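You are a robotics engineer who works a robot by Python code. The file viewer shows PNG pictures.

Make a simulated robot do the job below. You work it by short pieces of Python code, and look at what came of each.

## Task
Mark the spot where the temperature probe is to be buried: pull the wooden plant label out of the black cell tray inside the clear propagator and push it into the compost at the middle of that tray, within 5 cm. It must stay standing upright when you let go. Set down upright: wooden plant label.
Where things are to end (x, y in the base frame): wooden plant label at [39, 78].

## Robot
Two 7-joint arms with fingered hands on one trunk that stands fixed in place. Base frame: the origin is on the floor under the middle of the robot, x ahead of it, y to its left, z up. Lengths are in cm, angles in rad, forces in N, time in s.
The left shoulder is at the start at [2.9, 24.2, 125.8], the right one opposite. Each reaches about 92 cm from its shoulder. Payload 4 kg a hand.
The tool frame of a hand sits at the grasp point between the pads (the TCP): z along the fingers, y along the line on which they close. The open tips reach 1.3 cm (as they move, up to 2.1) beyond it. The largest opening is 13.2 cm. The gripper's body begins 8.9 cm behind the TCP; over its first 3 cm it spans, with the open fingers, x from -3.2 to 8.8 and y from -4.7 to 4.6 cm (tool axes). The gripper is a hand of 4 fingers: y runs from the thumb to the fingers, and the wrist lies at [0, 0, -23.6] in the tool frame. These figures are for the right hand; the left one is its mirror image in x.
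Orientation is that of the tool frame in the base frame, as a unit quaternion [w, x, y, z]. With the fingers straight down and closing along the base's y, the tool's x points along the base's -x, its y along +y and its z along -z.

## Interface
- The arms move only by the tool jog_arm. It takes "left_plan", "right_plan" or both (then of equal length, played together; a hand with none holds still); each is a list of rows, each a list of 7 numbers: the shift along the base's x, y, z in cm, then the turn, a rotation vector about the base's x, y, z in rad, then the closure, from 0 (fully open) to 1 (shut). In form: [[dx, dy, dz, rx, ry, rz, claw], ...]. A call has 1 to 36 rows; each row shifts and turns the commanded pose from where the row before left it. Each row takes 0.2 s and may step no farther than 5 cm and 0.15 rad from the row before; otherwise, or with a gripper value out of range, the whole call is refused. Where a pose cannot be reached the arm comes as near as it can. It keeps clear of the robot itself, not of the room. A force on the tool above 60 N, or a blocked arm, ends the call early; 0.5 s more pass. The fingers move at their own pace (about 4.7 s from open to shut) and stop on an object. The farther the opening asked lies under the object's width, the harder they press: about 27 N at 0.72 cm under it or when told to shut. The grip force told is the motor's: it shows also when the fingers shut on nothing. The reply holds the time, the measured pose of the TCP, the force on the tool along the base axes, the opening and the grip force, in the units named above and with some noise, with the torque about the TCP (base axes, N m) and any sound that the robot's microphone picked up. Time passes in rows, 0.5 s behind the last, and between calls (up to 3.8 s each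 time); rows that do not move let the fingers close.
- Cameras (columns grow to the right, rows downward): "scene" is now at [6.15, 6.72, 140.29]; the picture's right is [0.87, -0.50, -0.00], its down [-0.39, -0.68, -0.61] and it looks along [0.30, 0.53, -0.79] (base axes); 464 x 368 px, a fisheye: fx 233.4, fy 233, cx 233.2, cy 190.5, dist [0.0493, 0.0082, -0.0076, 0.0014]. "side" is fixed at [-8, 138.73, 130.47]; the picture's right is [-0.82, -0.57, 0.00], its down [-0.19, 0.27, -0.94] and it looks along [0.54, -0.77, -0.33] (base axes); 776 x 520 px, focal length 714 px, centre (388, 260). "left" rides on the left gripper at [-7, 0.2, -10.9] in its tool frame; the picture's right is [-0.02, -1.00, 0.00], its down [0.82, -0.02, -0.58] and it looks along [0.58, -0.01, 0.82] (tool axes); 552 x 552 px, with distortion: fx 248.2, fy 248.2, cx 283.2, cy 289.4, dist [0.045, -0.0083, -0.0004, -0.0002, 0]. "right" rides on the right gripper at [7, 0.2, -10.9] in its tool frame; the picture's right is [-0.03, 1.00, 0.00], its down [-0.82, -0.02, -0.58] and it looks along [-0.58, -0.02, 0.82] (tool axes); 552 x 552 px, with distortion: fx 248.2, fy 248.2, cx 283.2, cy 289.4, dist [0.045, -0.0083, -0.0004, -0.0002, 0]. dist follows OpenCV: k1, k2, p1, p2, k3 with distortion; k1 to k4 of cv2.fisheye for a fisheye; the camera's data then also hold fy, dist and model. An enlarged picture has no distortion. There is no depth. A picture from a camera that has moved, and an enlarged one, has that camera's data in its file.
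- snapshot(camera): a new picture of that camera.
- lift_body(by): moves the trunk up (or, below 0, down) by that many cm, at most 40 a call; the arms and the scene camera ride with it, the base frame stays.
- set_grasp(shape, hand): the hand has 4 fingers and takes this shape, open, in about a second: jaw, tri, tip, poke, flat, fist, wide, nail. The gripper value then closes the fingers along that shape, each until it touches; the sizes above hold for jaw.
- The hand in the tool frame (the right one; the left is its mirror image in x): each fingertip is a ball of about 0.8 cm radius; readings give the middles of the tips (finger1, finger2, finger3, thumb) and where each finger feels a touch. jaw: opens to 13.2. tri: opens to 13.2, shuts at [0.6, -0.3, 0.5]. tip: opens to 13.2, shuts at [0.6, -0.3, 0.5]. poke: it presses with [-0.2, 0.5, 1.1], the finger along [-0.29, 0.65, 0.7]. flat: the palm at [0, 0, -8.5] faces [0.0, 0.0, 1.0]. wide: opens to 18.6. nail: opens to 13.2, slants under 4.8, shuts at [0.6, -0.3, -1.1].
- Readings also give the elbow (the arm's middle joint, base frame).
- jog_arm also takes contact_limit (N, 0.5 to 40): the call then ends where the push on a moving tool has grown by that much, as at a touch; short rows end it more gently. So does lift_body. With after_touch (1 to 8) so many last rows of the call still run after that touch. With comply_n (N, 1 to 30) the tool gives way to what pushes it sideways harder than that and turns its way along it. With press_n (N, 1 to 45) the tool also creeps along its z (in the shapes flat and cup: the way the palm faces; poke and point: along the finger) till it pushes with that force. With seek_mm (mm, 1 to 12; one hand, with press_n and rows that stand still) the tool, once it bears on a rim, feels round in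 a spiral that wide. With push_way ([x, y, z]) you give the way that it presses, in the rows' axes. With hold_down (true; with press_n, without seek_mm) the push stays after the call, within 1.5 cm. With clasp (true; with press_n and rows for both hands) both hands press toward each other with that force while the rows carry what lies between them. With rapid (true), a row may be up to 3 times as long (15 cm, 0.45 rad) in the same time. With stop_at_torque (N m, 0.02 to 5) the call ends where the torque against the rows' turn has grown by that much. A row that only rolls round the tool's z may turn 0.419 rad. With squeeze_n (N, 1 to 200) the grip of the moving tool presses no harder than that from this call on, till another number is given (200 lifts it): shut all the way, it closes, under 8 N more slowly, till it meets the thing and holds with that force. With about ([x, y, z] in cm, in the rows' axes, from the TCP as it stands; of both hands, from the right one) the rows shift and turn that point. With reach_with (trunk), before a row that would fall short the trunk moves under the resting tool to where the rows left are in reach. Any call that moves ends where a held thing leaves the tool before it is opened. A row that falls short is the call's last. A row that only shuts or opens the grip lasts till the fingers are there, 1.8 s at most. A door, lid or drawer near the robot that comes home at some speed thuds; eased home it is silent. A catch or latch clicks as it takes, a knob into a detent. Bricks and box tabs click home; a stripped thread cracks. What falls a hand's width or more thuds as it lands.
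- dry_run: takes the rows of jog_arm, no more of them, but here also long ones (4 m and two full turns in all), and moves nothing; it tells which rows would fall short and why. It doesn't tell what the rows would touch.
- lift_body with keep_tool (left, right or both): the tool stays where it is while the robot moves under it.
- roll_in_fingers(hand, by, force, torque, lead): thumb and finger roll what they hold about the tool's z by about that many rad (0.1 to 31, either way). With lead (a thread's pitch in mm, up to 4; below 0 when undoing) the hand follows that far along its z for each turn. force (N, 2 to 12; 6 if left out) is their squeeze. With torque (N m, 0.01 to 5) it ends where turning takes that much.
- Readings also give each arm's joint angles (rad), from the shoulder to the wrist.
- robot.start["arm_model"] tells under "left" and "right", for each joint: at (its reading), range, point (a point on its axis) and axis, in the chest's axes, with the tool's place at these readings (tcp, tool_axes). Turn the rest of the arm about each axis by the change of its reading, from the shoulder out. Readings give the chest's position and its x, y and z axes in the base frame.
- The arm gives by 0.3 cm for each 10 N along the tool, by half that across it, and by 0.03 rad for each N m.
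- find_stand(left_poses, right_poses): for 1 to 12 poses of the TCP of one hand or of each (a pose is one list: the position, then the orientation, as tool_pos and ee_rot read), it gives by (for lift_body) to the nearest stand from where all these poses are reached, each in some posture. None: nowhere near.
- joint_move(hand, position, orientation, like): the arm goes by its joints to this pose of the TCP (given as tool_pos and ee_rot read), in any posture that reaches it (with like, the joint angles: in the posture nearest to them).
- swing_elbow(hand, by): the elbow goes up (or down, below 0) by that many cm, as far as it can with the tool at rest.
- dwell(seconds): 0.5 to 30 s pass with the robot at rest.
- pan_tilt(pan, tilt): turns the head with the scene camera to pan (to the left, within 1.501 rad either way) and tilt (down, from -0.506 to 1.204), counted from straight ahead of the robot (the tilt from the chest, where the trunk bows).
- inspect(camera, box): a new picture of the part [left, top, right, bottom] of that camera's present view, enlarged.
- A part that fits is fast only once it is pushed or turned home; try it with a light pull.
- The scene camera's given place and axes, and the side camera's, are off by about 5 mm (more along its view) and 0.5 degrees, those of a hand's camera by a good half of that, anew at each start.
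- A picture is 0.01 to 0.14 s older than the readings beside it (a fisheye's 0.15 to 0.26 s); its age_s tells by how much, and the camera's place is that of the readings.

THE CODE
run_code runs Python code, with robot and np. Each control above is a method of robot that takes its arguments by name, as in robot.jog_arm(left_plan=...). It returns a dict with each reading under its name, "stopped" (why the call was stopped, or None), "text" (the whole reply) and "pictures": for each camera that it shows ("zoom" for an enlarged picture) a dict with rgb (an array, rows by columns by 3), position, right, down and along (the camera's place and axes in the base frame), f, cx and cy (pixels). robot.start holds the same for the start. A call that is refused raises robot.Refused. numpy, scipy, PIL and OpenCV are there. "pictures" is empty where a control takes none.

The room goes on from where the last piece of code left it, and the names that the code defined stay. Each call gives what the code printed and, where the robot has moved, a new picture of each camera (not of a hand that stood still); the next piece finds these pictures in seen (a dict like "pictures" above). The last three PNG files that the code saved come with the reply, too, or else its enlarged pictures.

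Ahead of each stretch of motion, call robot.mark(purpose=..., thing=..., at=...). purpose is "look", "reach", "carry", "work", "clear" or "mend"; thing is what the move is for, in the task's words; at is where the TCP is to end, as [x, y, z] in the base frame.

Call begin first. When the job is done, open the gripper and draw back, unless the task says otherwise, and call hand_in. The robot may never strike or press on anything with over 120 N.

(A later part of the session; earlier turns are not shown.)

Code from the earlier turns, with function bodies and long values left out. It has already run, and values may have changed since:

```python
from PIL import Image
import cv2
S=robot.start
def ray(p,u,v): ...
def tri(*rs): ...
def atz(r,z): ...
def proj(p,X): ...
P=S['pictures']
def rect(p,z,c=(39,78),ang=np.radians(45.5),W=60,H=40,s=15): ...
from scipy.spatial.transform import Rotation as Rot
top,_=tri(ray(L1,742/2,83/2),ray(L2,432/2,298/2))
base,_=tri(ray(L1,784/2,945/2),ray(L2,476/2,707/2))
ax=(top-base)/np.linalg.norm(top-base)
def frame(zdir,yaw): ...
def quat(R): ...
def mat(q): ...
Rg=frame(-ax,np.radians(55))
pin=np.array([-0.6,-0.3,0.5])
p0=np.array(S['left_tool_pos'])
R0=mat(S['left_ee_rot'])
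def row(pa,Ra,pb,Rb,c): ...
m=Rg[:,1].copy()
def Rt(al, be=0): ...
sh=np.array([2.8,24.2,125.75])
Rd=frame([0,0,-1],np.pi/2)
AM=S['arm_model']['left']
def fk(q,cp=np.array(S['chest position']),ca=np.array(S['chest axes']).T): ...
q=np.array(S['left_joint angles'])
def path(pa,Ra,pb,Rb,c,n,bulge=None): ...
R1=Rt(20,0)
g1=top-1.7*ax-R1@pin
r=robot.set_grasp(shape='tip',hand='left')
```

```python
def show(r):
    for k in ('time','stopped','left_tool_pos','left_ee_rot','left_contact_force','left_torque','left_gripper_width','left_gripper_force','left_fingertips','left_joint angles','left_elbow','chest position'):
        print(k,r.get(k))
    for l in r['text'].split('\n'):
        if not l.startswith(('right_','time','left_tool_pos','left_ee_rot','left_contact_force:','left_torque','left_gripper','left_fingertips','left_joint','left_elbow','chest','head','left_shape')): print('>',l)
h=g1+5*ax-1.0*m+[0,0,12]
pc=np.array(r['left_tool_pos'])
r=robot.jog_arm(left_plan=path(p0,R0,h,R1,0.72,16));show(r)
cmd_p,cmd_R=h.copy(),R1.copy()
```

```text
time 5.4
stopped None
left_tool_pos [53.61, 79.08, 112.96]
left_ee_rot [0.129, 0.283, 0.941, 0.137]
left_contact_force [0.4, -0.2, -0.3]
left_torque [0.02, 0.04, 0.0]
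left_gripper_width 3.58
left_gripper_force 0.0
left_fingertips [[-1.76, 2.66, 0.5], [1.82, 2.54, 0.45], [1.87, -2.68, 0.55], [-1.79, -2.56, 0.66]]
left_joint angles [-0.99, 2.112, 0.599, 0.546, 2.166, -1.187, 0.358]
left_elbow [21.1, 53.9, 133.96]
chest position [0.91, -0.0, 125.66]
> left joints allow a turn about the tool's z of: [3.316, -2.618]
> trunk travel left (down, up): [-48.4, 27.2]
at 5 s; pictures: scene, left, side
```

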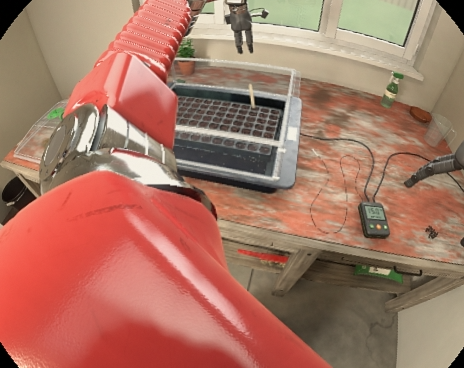

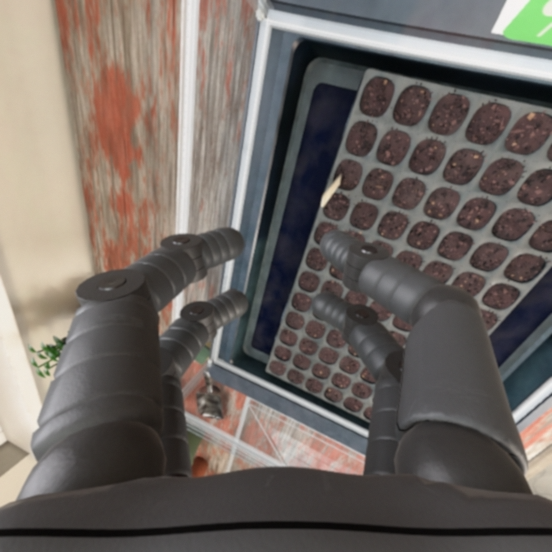

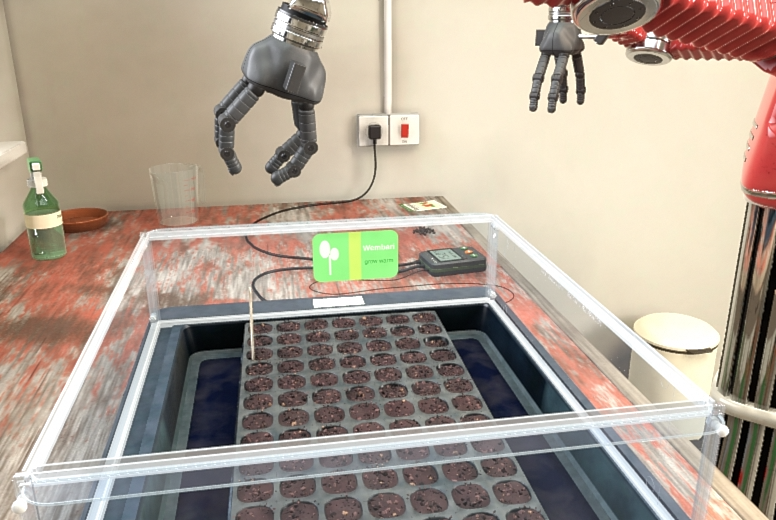

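```python
H0=seen['left']
z=robot.inspect(camera='left',box=[285,143,377,235]);H1=z['pictures']['zoom']
def draw(p,pts,name,s=2):
    im=cv2.resize(p['rgb'],None,fx=s,fy=s,interpolation=cv2.INTER_CUBIC)
    for X in pts:
        u=proj(p,X)*s;cv2.drawMarker(im,(int(round(u[0])),int(round(u[1]))),(0,255,0),cv2.MARKER_CROSS,12,1)
    Image.fromarray(im).save(name)
draw(H1,[top,base],'a.png')
def tips(r):
    return np.array(r['left_tool_pos'])+np.array(r['left_fingertips'])@mat(r['left_ee_rot']).T
z=robot.inspect(camera='side',box=[180,85,340,195]);SZ=z['pictures']['zoom']
draw(SZ,tips(r),'b.png')
z=robot.inspect(camera='scene',box=[210,10,280,70]);CZ=z['pictures']['zoom']
draw(CZ,tips(r),'c.png')
print(tips(r))
```

```text
[[ 56.51  80.31 113.67]
 [ 53.55  82.23 113.08]
 [ 50.95  78.09 111.25]
 [ 53.99  76.13 111.8 ]]
at 5 s; pictures: a.png, b.png, c.png
```

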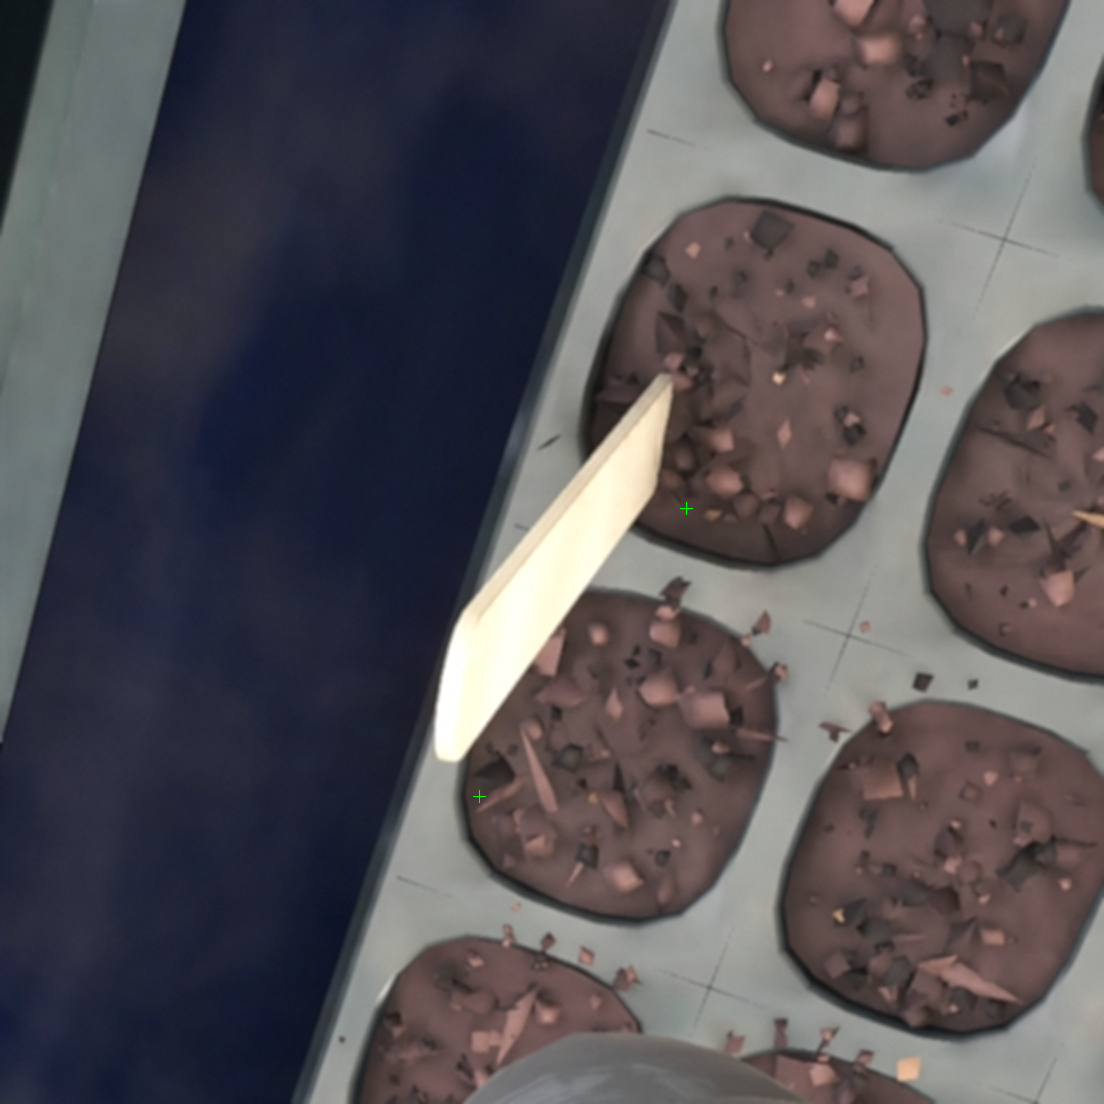

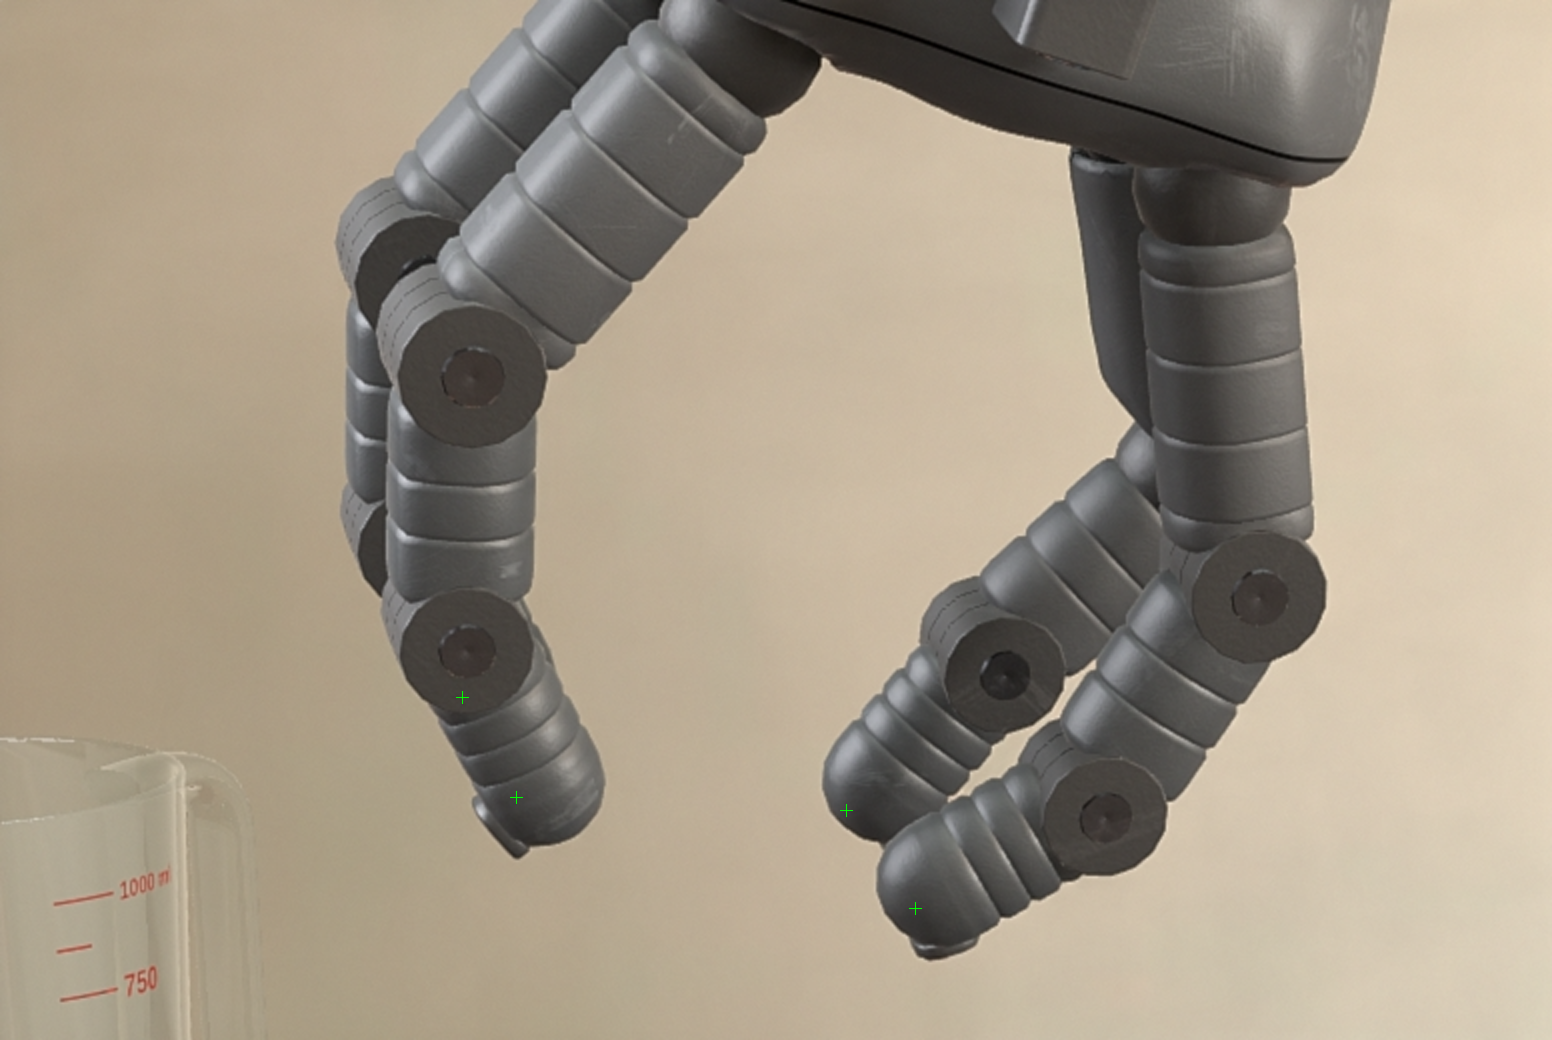

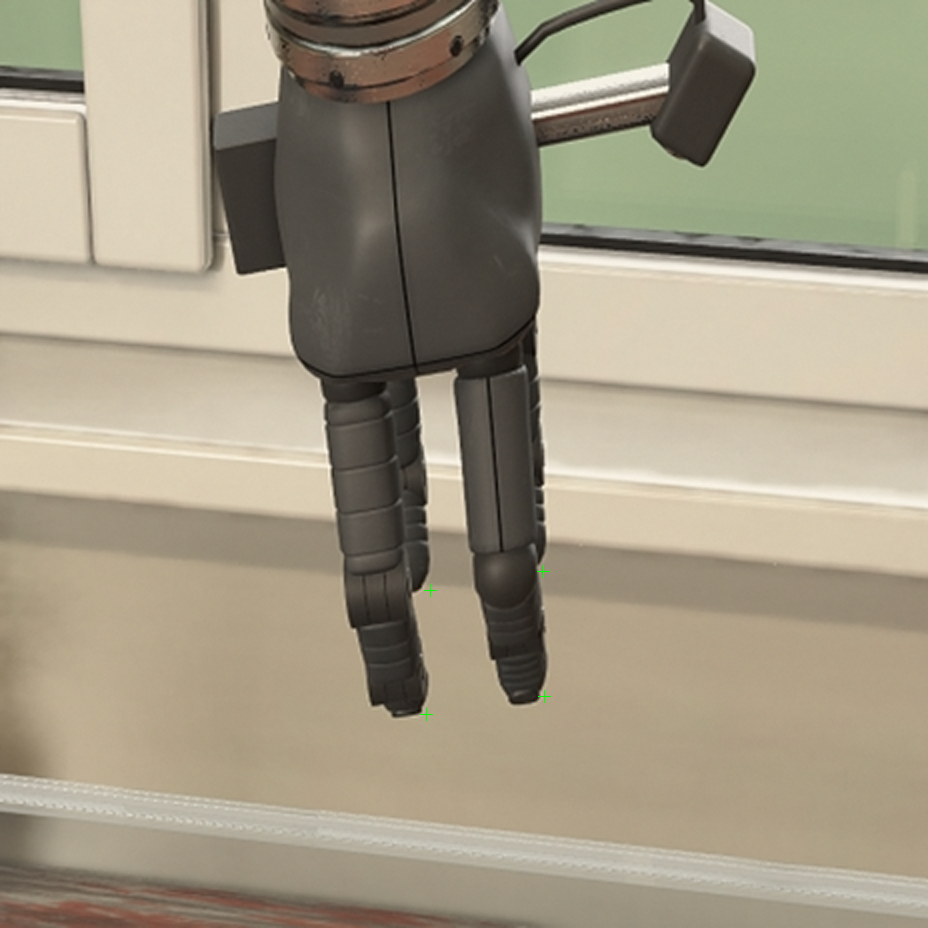

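```python
top=atz(ray(H1,451/2,700/2),96.9);base=atz(ray(H1,657/2,434/2),85.6);print(top,base)
ax=(top-base)/np.linalg.norm(top-base);print(ax)
e=atz(ray(H1,673/2,380/2),85.6)-atz(ray(H1,656/2,490/2),85.6);print(e,np.degrees(np.arctan2(e[1],e[0]))+90)
e=atz(ray(H1,466/2,625/2),96.6)-atz(ray(H1,447/2,755/2),96.4);print(e,np.degrees(np.arctan2(e[1],e[0]))+90)
pin=np.array([-1.8,0,0.5])
g1=top-2*ax-R1@pin;print(g1)
robot.mark(purpose='reach',thing='wooden plant label',at=[float(v) for v in g1])
r=robot.lift_body(by=-11);show(r);print(tips(r))
```

```text
[56.22 79.12 96.9 ] [57.81 78.02 85.6 ]
[-0.14  0.1   0.99]
[ 0.97 -0.67  0.  ] 55.66788325377857
[ 0.89 -0.67  0.2 ] 52.98773961930611
[54.88 79.86 95.09]
time 7.3
stopped None
left_tool_pos [53.75, 79.05, 102.26]
left_ee_rot [0.13, 0.284, 0.94, 0.137]
left_contact_force [0.0, -0.1, 0.2]
left_torque [-0.02, -0.01, -0.01]
left_gripper_width 3.58
left_gripper_force 0.2
left_fingertips [[-1.76, 2.66, 0.5], [1.82, 2.54, 0.45], [1.87, -2.68, 0.55], [-1.79, -2.56, 0.66]]
left_joint angles [-0.862, 2.021, 0.703, 0.677, 1.974, -1.208, 0.433]
left_elbow [19.77, 55.27, 122.61]
chest position [2.4, 0.01, 114.67]
> trunk travel left (down, up): [-37.4, 38.2]
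[[ 56.65  80.27 102.97]
 [ 53.7   82.2  102.38]
 [ 51.09  78.07 100.55]
 [ 54.13  76.1  101.1 ]]
at 7 s; pictures: scene, right, left, side
```

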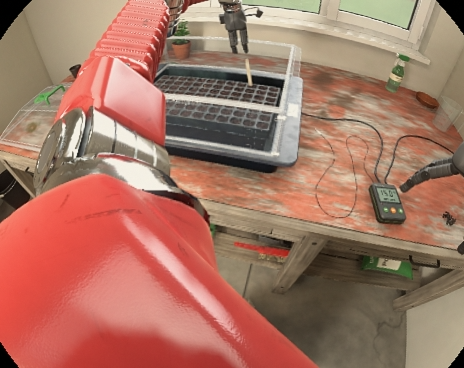

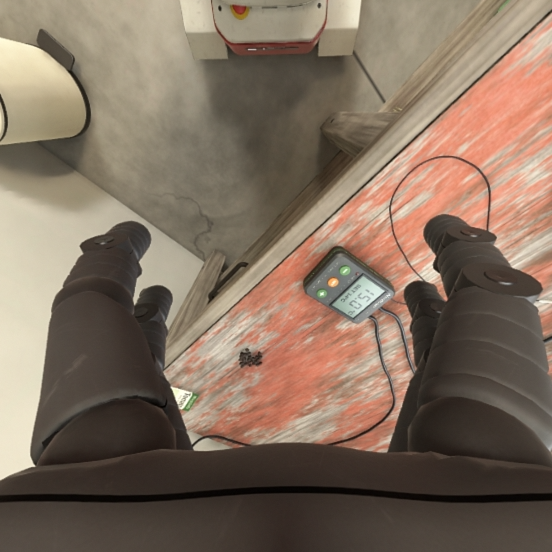

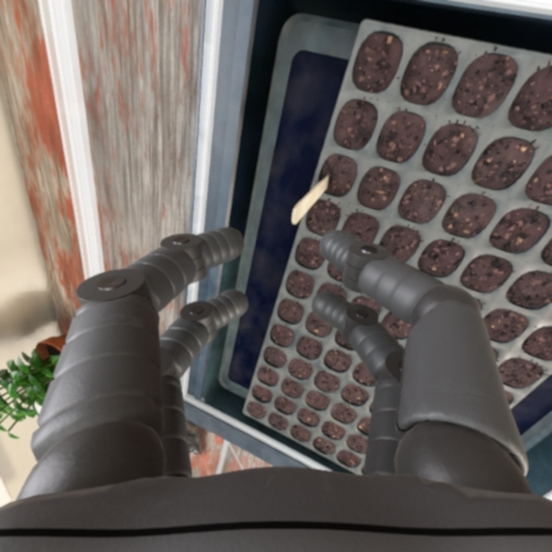

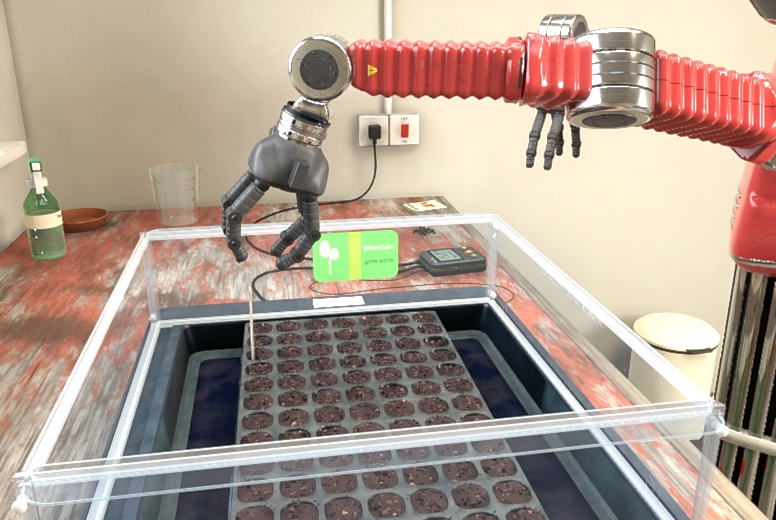

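```python
z=robot.inspect(camera='left',box=[205,140,375,310]);H2=z['pictures']['zoom']
tp=tips(r)
draw(H2,[top,base,*tp],'a.png')
z=robot.inspect(camera='scene',box=[210,25,280,95]);CZ=z['pictures']['zoom']
draw(CZ,[top,base,*tp],'b.png')
z=robot.inspect(camera='side',box=[190,220,330,370]);SZ=z['pictures']['zoom']
draw(SZ,[top,base,*tp],'c.png')
pc=np.array(r['left_tool_pos']);Rc=mat(r['left_ee_rot'])
for al in (16,18,20,22):
    R=Rt(al);g=top-2*ax-R@pin
    print(al,robot.dry_run(left_plan=path(pc,Rc,g,R,0.72,8)+[row(g,R,g+6*ax,R,1)])['text'].split('\n')[0])
```

```text
16 left hand would fall short: row 9 (row 9: joint 1, 5 at its end (1 is at the shoulder); short by 4.0 cm and 0.0 rad; no clear posture reaches the last pose from here; it does with the tool turned by [0.209, -0.14, 0.052] rad about the base axes; with reach_with the robot looks for a place from which the rows are in reach)
18 every row is in reach
20 every row is in reach
22 every row is in reach
at 7 s; pictures: scene, side, a.png, b.png, c.png
```

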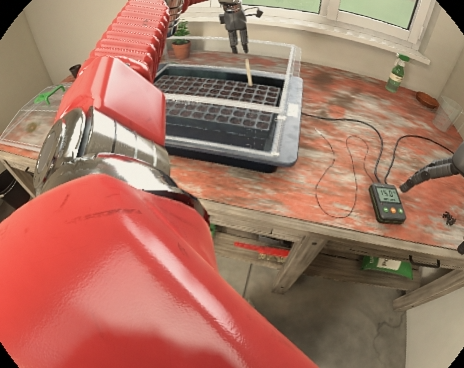

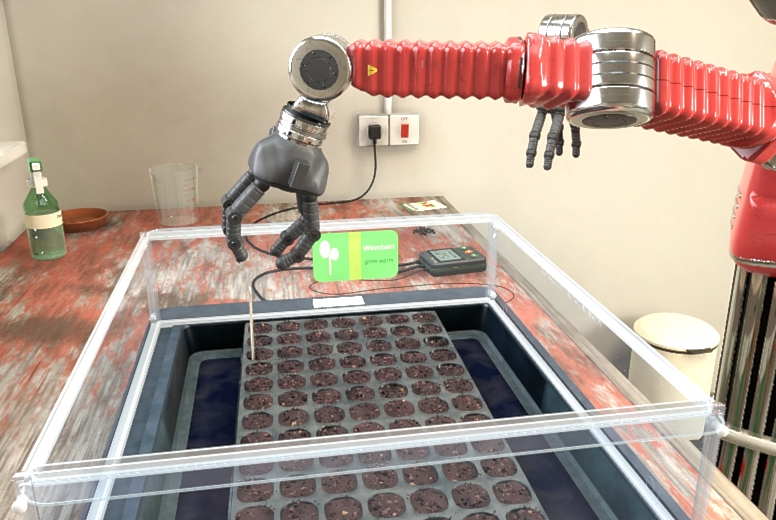

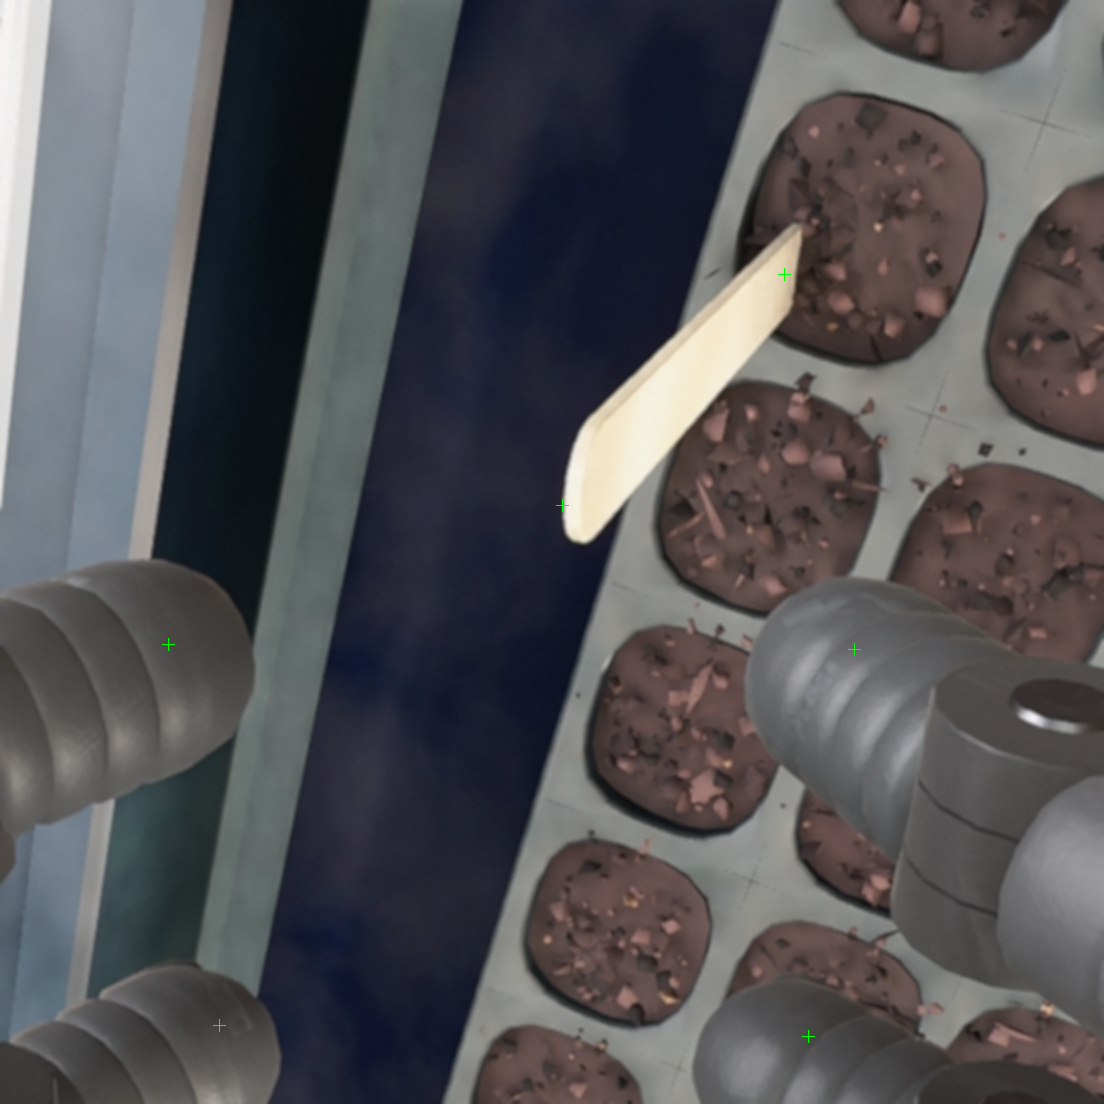

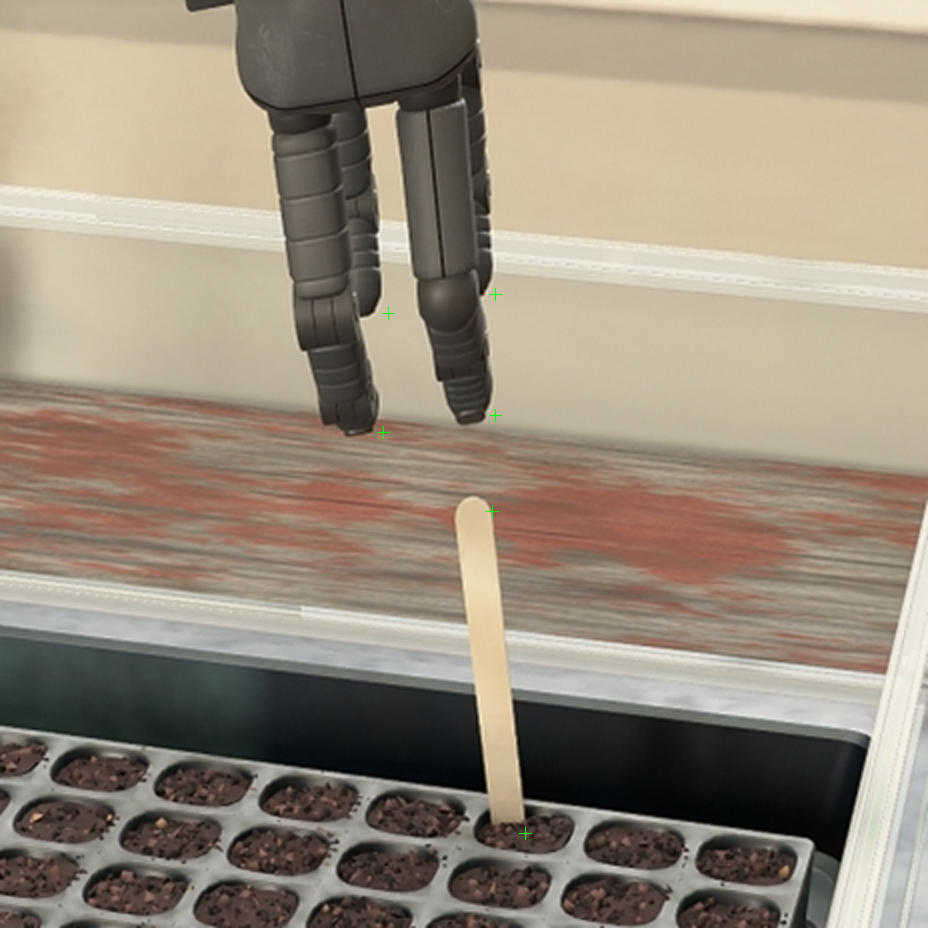

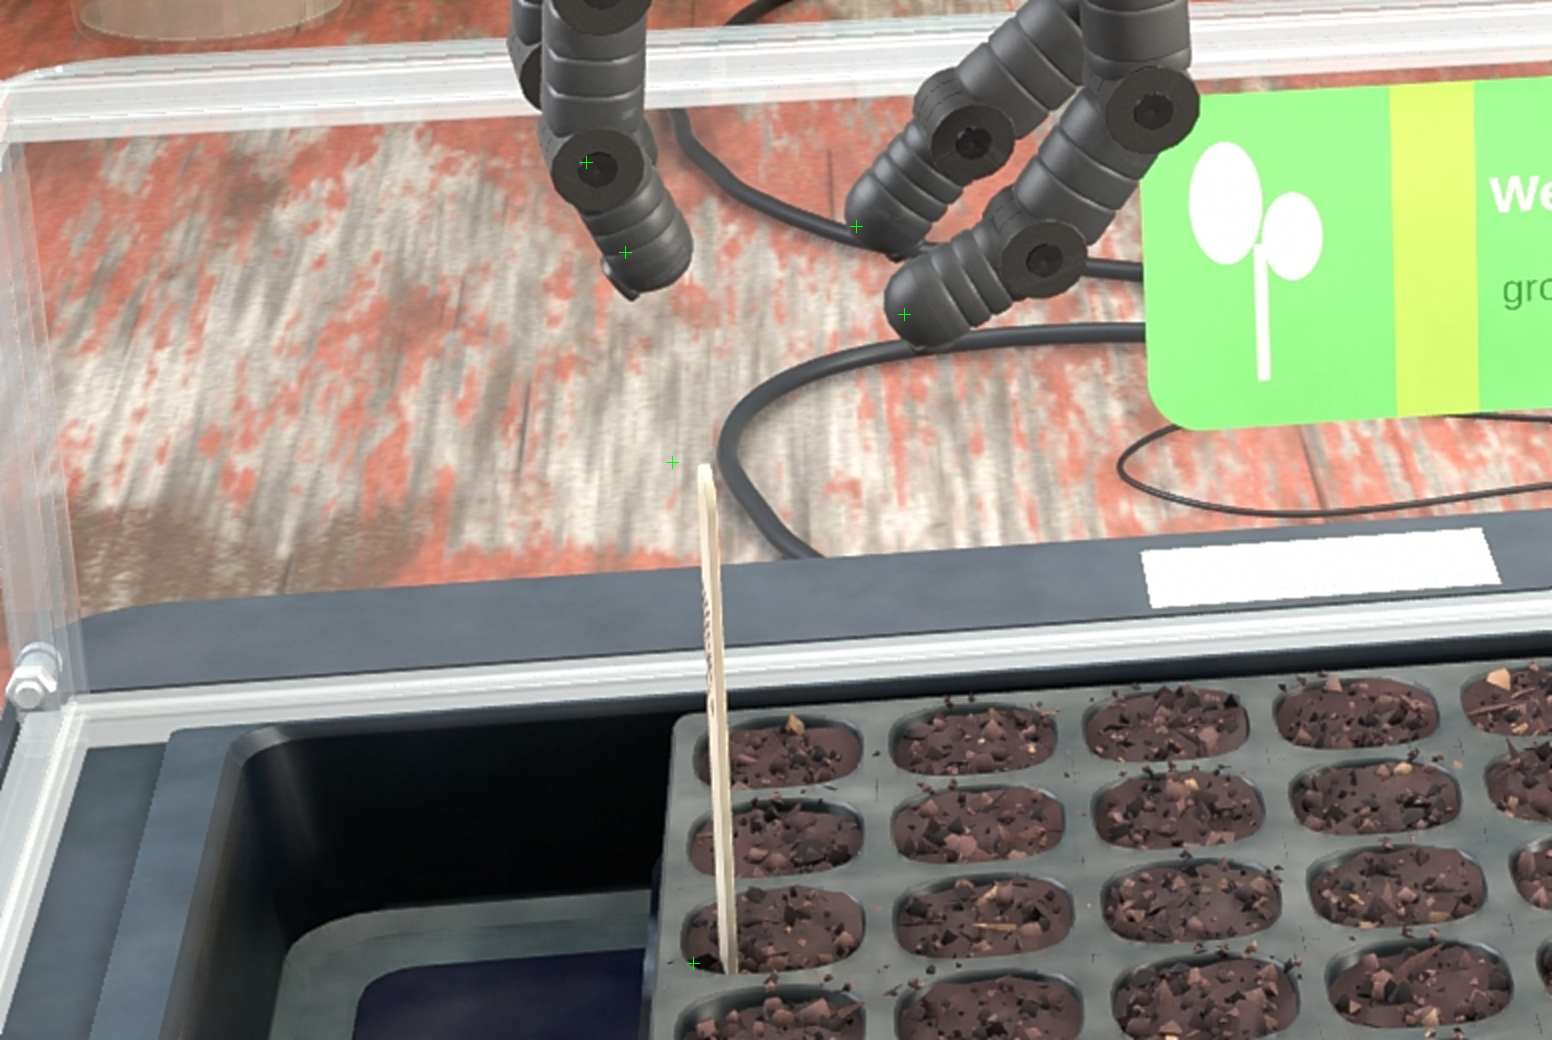

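```python
top=np.array([56.15,79.06,96.8]);base=np.array([57.73,77.93,85.55]);ax=(top-base)/np.linalg.norm(top-base)
Rg=frame(-ax,np.radians(55));m=Rg[:,1].copy()
R2=Rt(18);g2=top-2.3*ax-R2@pin
robot.mark(purpose='reach',thing='wooden plant label',at=[float(v) for v in g2])
rows=path(pc,Rc,g2,R2,0.72,9,bulge=0.35*m)
for rw in rows[5:]: rw[6]=0.84
r=robot.jog_arm(left_plan=rows);show(r);print(g2);tp=tips(r);print(tp,(tp[0]+tp[3])/2,top-2.3*ax)
def views(r,extra=[],sbox=[190,250,330,380],cbox=[215,35,285,105]):
    global H2,CZ,SZ
    tp=tips(r)
    H2=robot.inspect(camera='left',box=[205,140,375,310])['pictures']['zoom'];draw(H2,[*extra,*tp],'a.png')
    CZ=robot.inspect(camera='scene',box=cbox)['pictures']['zoom'];draw(CZ,[*extra,*tp],'b.png')
    SZ=robot.inspect(camera='side',box=sbox)['pictures']['zoom'];draw(SZ,[*extra,*tp],'c.png')
views(r,[top,base,top-2.3*ax])
```

```text
time 9.6
stopped None
left_tool_pos [54.71, 79.84, 94.53]
left_ee_rot [0.128, 0.282, 0.943, 0.123]
left_contact_force [0.1, 0.4, -0.6]
left_torque [-0.02, 0.02, 0.03]
left_gripper_width 2.23
left_gripper_force 0.0
left_fingertips [[-1.78, 1.96, 0.5], [1.72, 1.98, 0.51], [1.85, -1.91, 0.49], [-1.82, -1.84, 0.57]]
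left_joint angles [-1.157, 2.072, 0.787, 0.506, 2.15, -1.122, 0.323]
left_elbow [22.85, 54.41, 118.41]
chest position [2.45, 0.02, 114.66]
> left joints allow a turn about the tool's z of: [3.316, -2.793]
> trunk travel left (down, up): [-37.4, 38.2]
[54.86 79.77 94.7 ]
[[57.28 80.51 94.96]
 [54.47 82.5  94.36]
 [52.41 79.41 93.17]
 [55.44 77.41 93.75]] [56.36 78.96 94.36] [56.47 78.83 94.53]
at 10 s; pictures: scene, left, side, a.png, b.png, c.png
```

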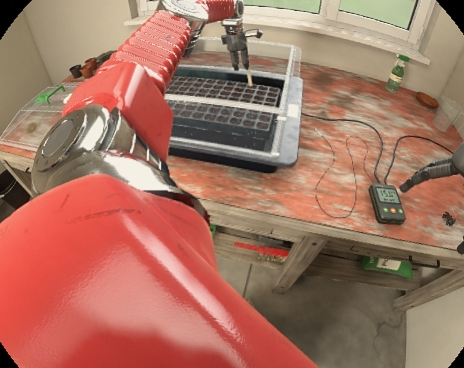

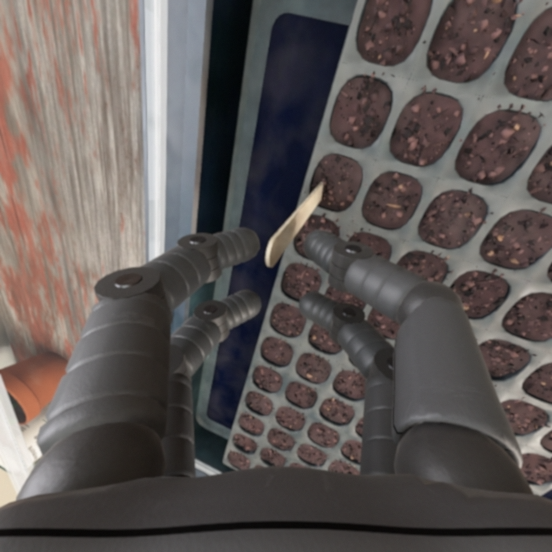

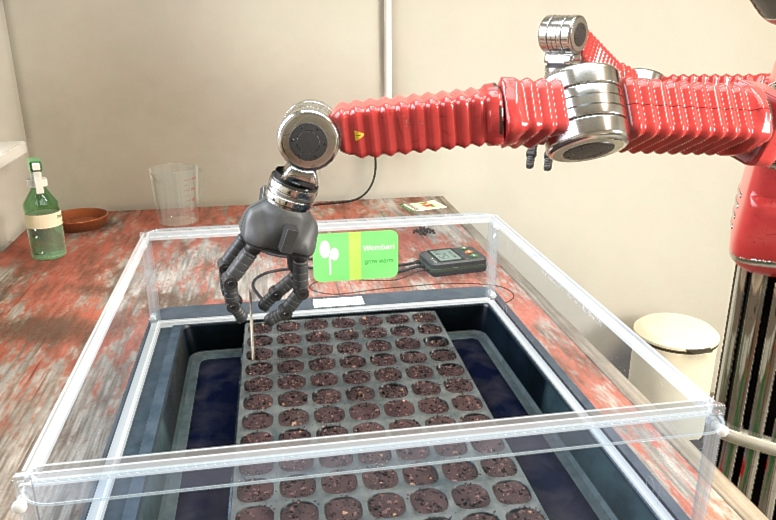

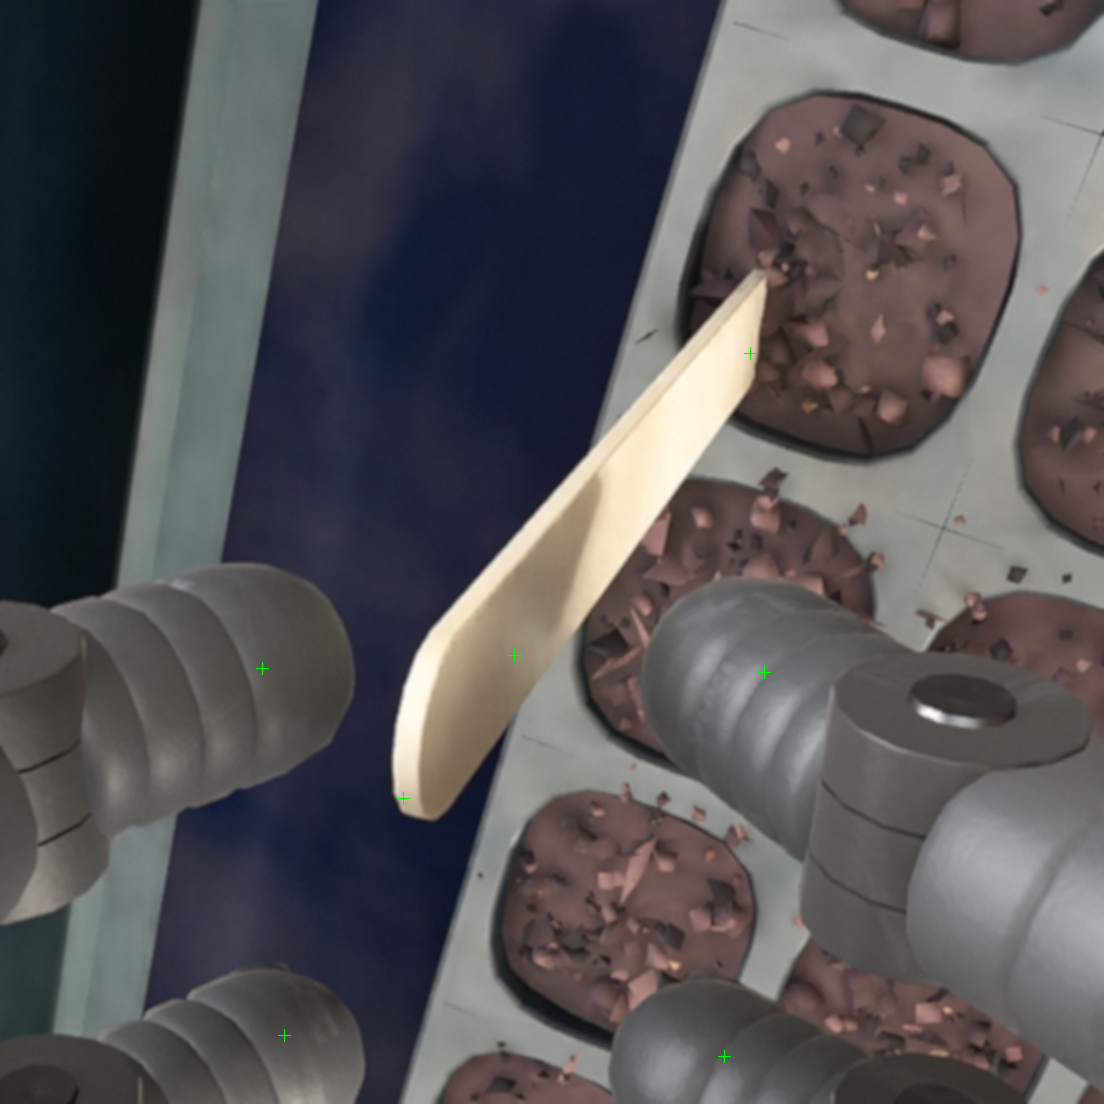

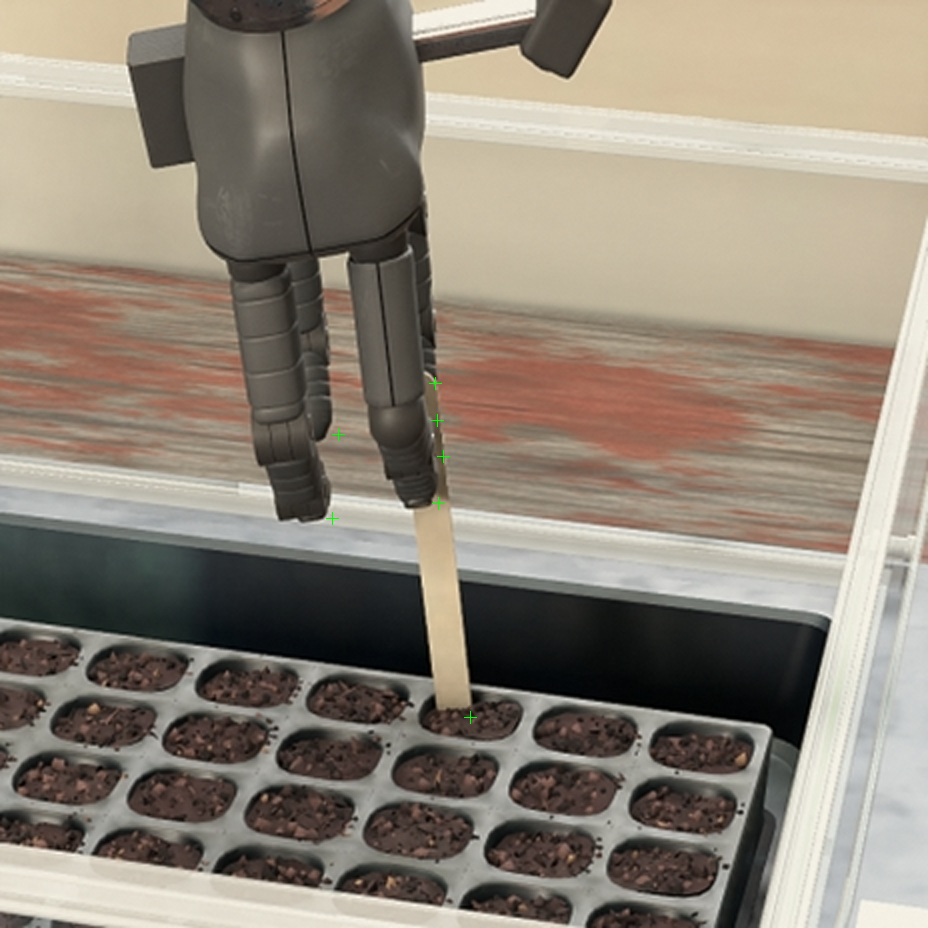

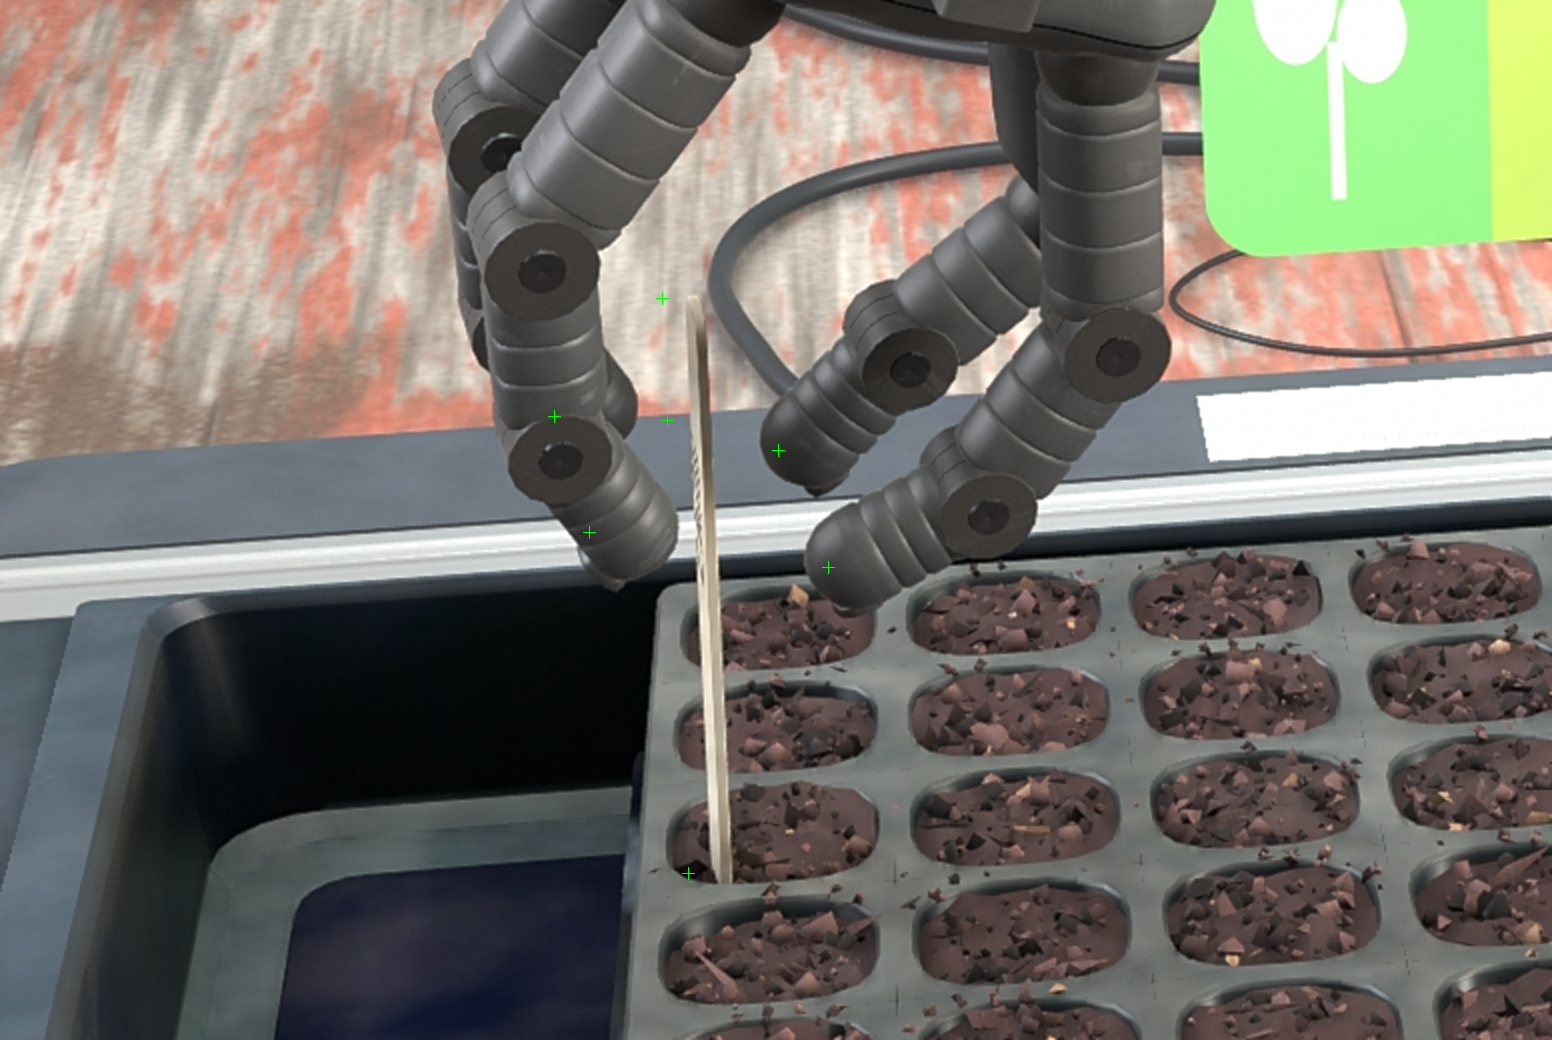

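```python
d=-0.23*R2[:,0]
rows=[[*map(float,d),0,0,0,0.86],[0,0,0,0,0,0,0.9]]+[[0,0,0,0,0,0,1.0]]*3
r=robot.jog_arm(left_plan=rows);show(r);tp=tips(r);print(tp,(tp[0]+tp[3])/2)
views(r,[top,base])
```

```text
time 12.0
stopped None
left_tool_pos [54.98, 79.73, 94.5]
left_ee_rot [0.127, 0.282, 0.943, 0.122]
left_contact_force [0.3, -1.0, 0.9]
left_torque [-0.01, 0.05, -0.02]
left_gripper_width 0.38
left_gripper_force 27.4
left_fingertips [[-1.77, 0.61, 0.29], [1.83, 0.47, 0.36], [1.81, -0.49, 0.44], [-1.75, -0.44, 0.18]]
left_joint angles [-1.162, 2.079, 0.789, 0.497, 2.155, -1.127, 0.321]
left_elbow [23.31, 54.23, 118.5]
chest position [2.51, -0.05, 114.63]
> left_mean force: [-0.01, -0.08, -0.01]
> left_touch: [[-1.79, 0.21, 0.21], -, -, [-1.87, -0.11, 0.3]]
> left joints allow a turn about the tool's z of: [3.316, -2.793]
> trunk travel left (down, up): [-37.4, 38.2]
[[56.81 79.27 94.71]
 [53.85 81.2  93.99]
 [53.41 80.42 93.63]
 [56.23 78.42 94.5 ]] [56.52 78.85 94.61]
at 12 s; pictures: scene, left, side, a.png, b.png, c.png
```

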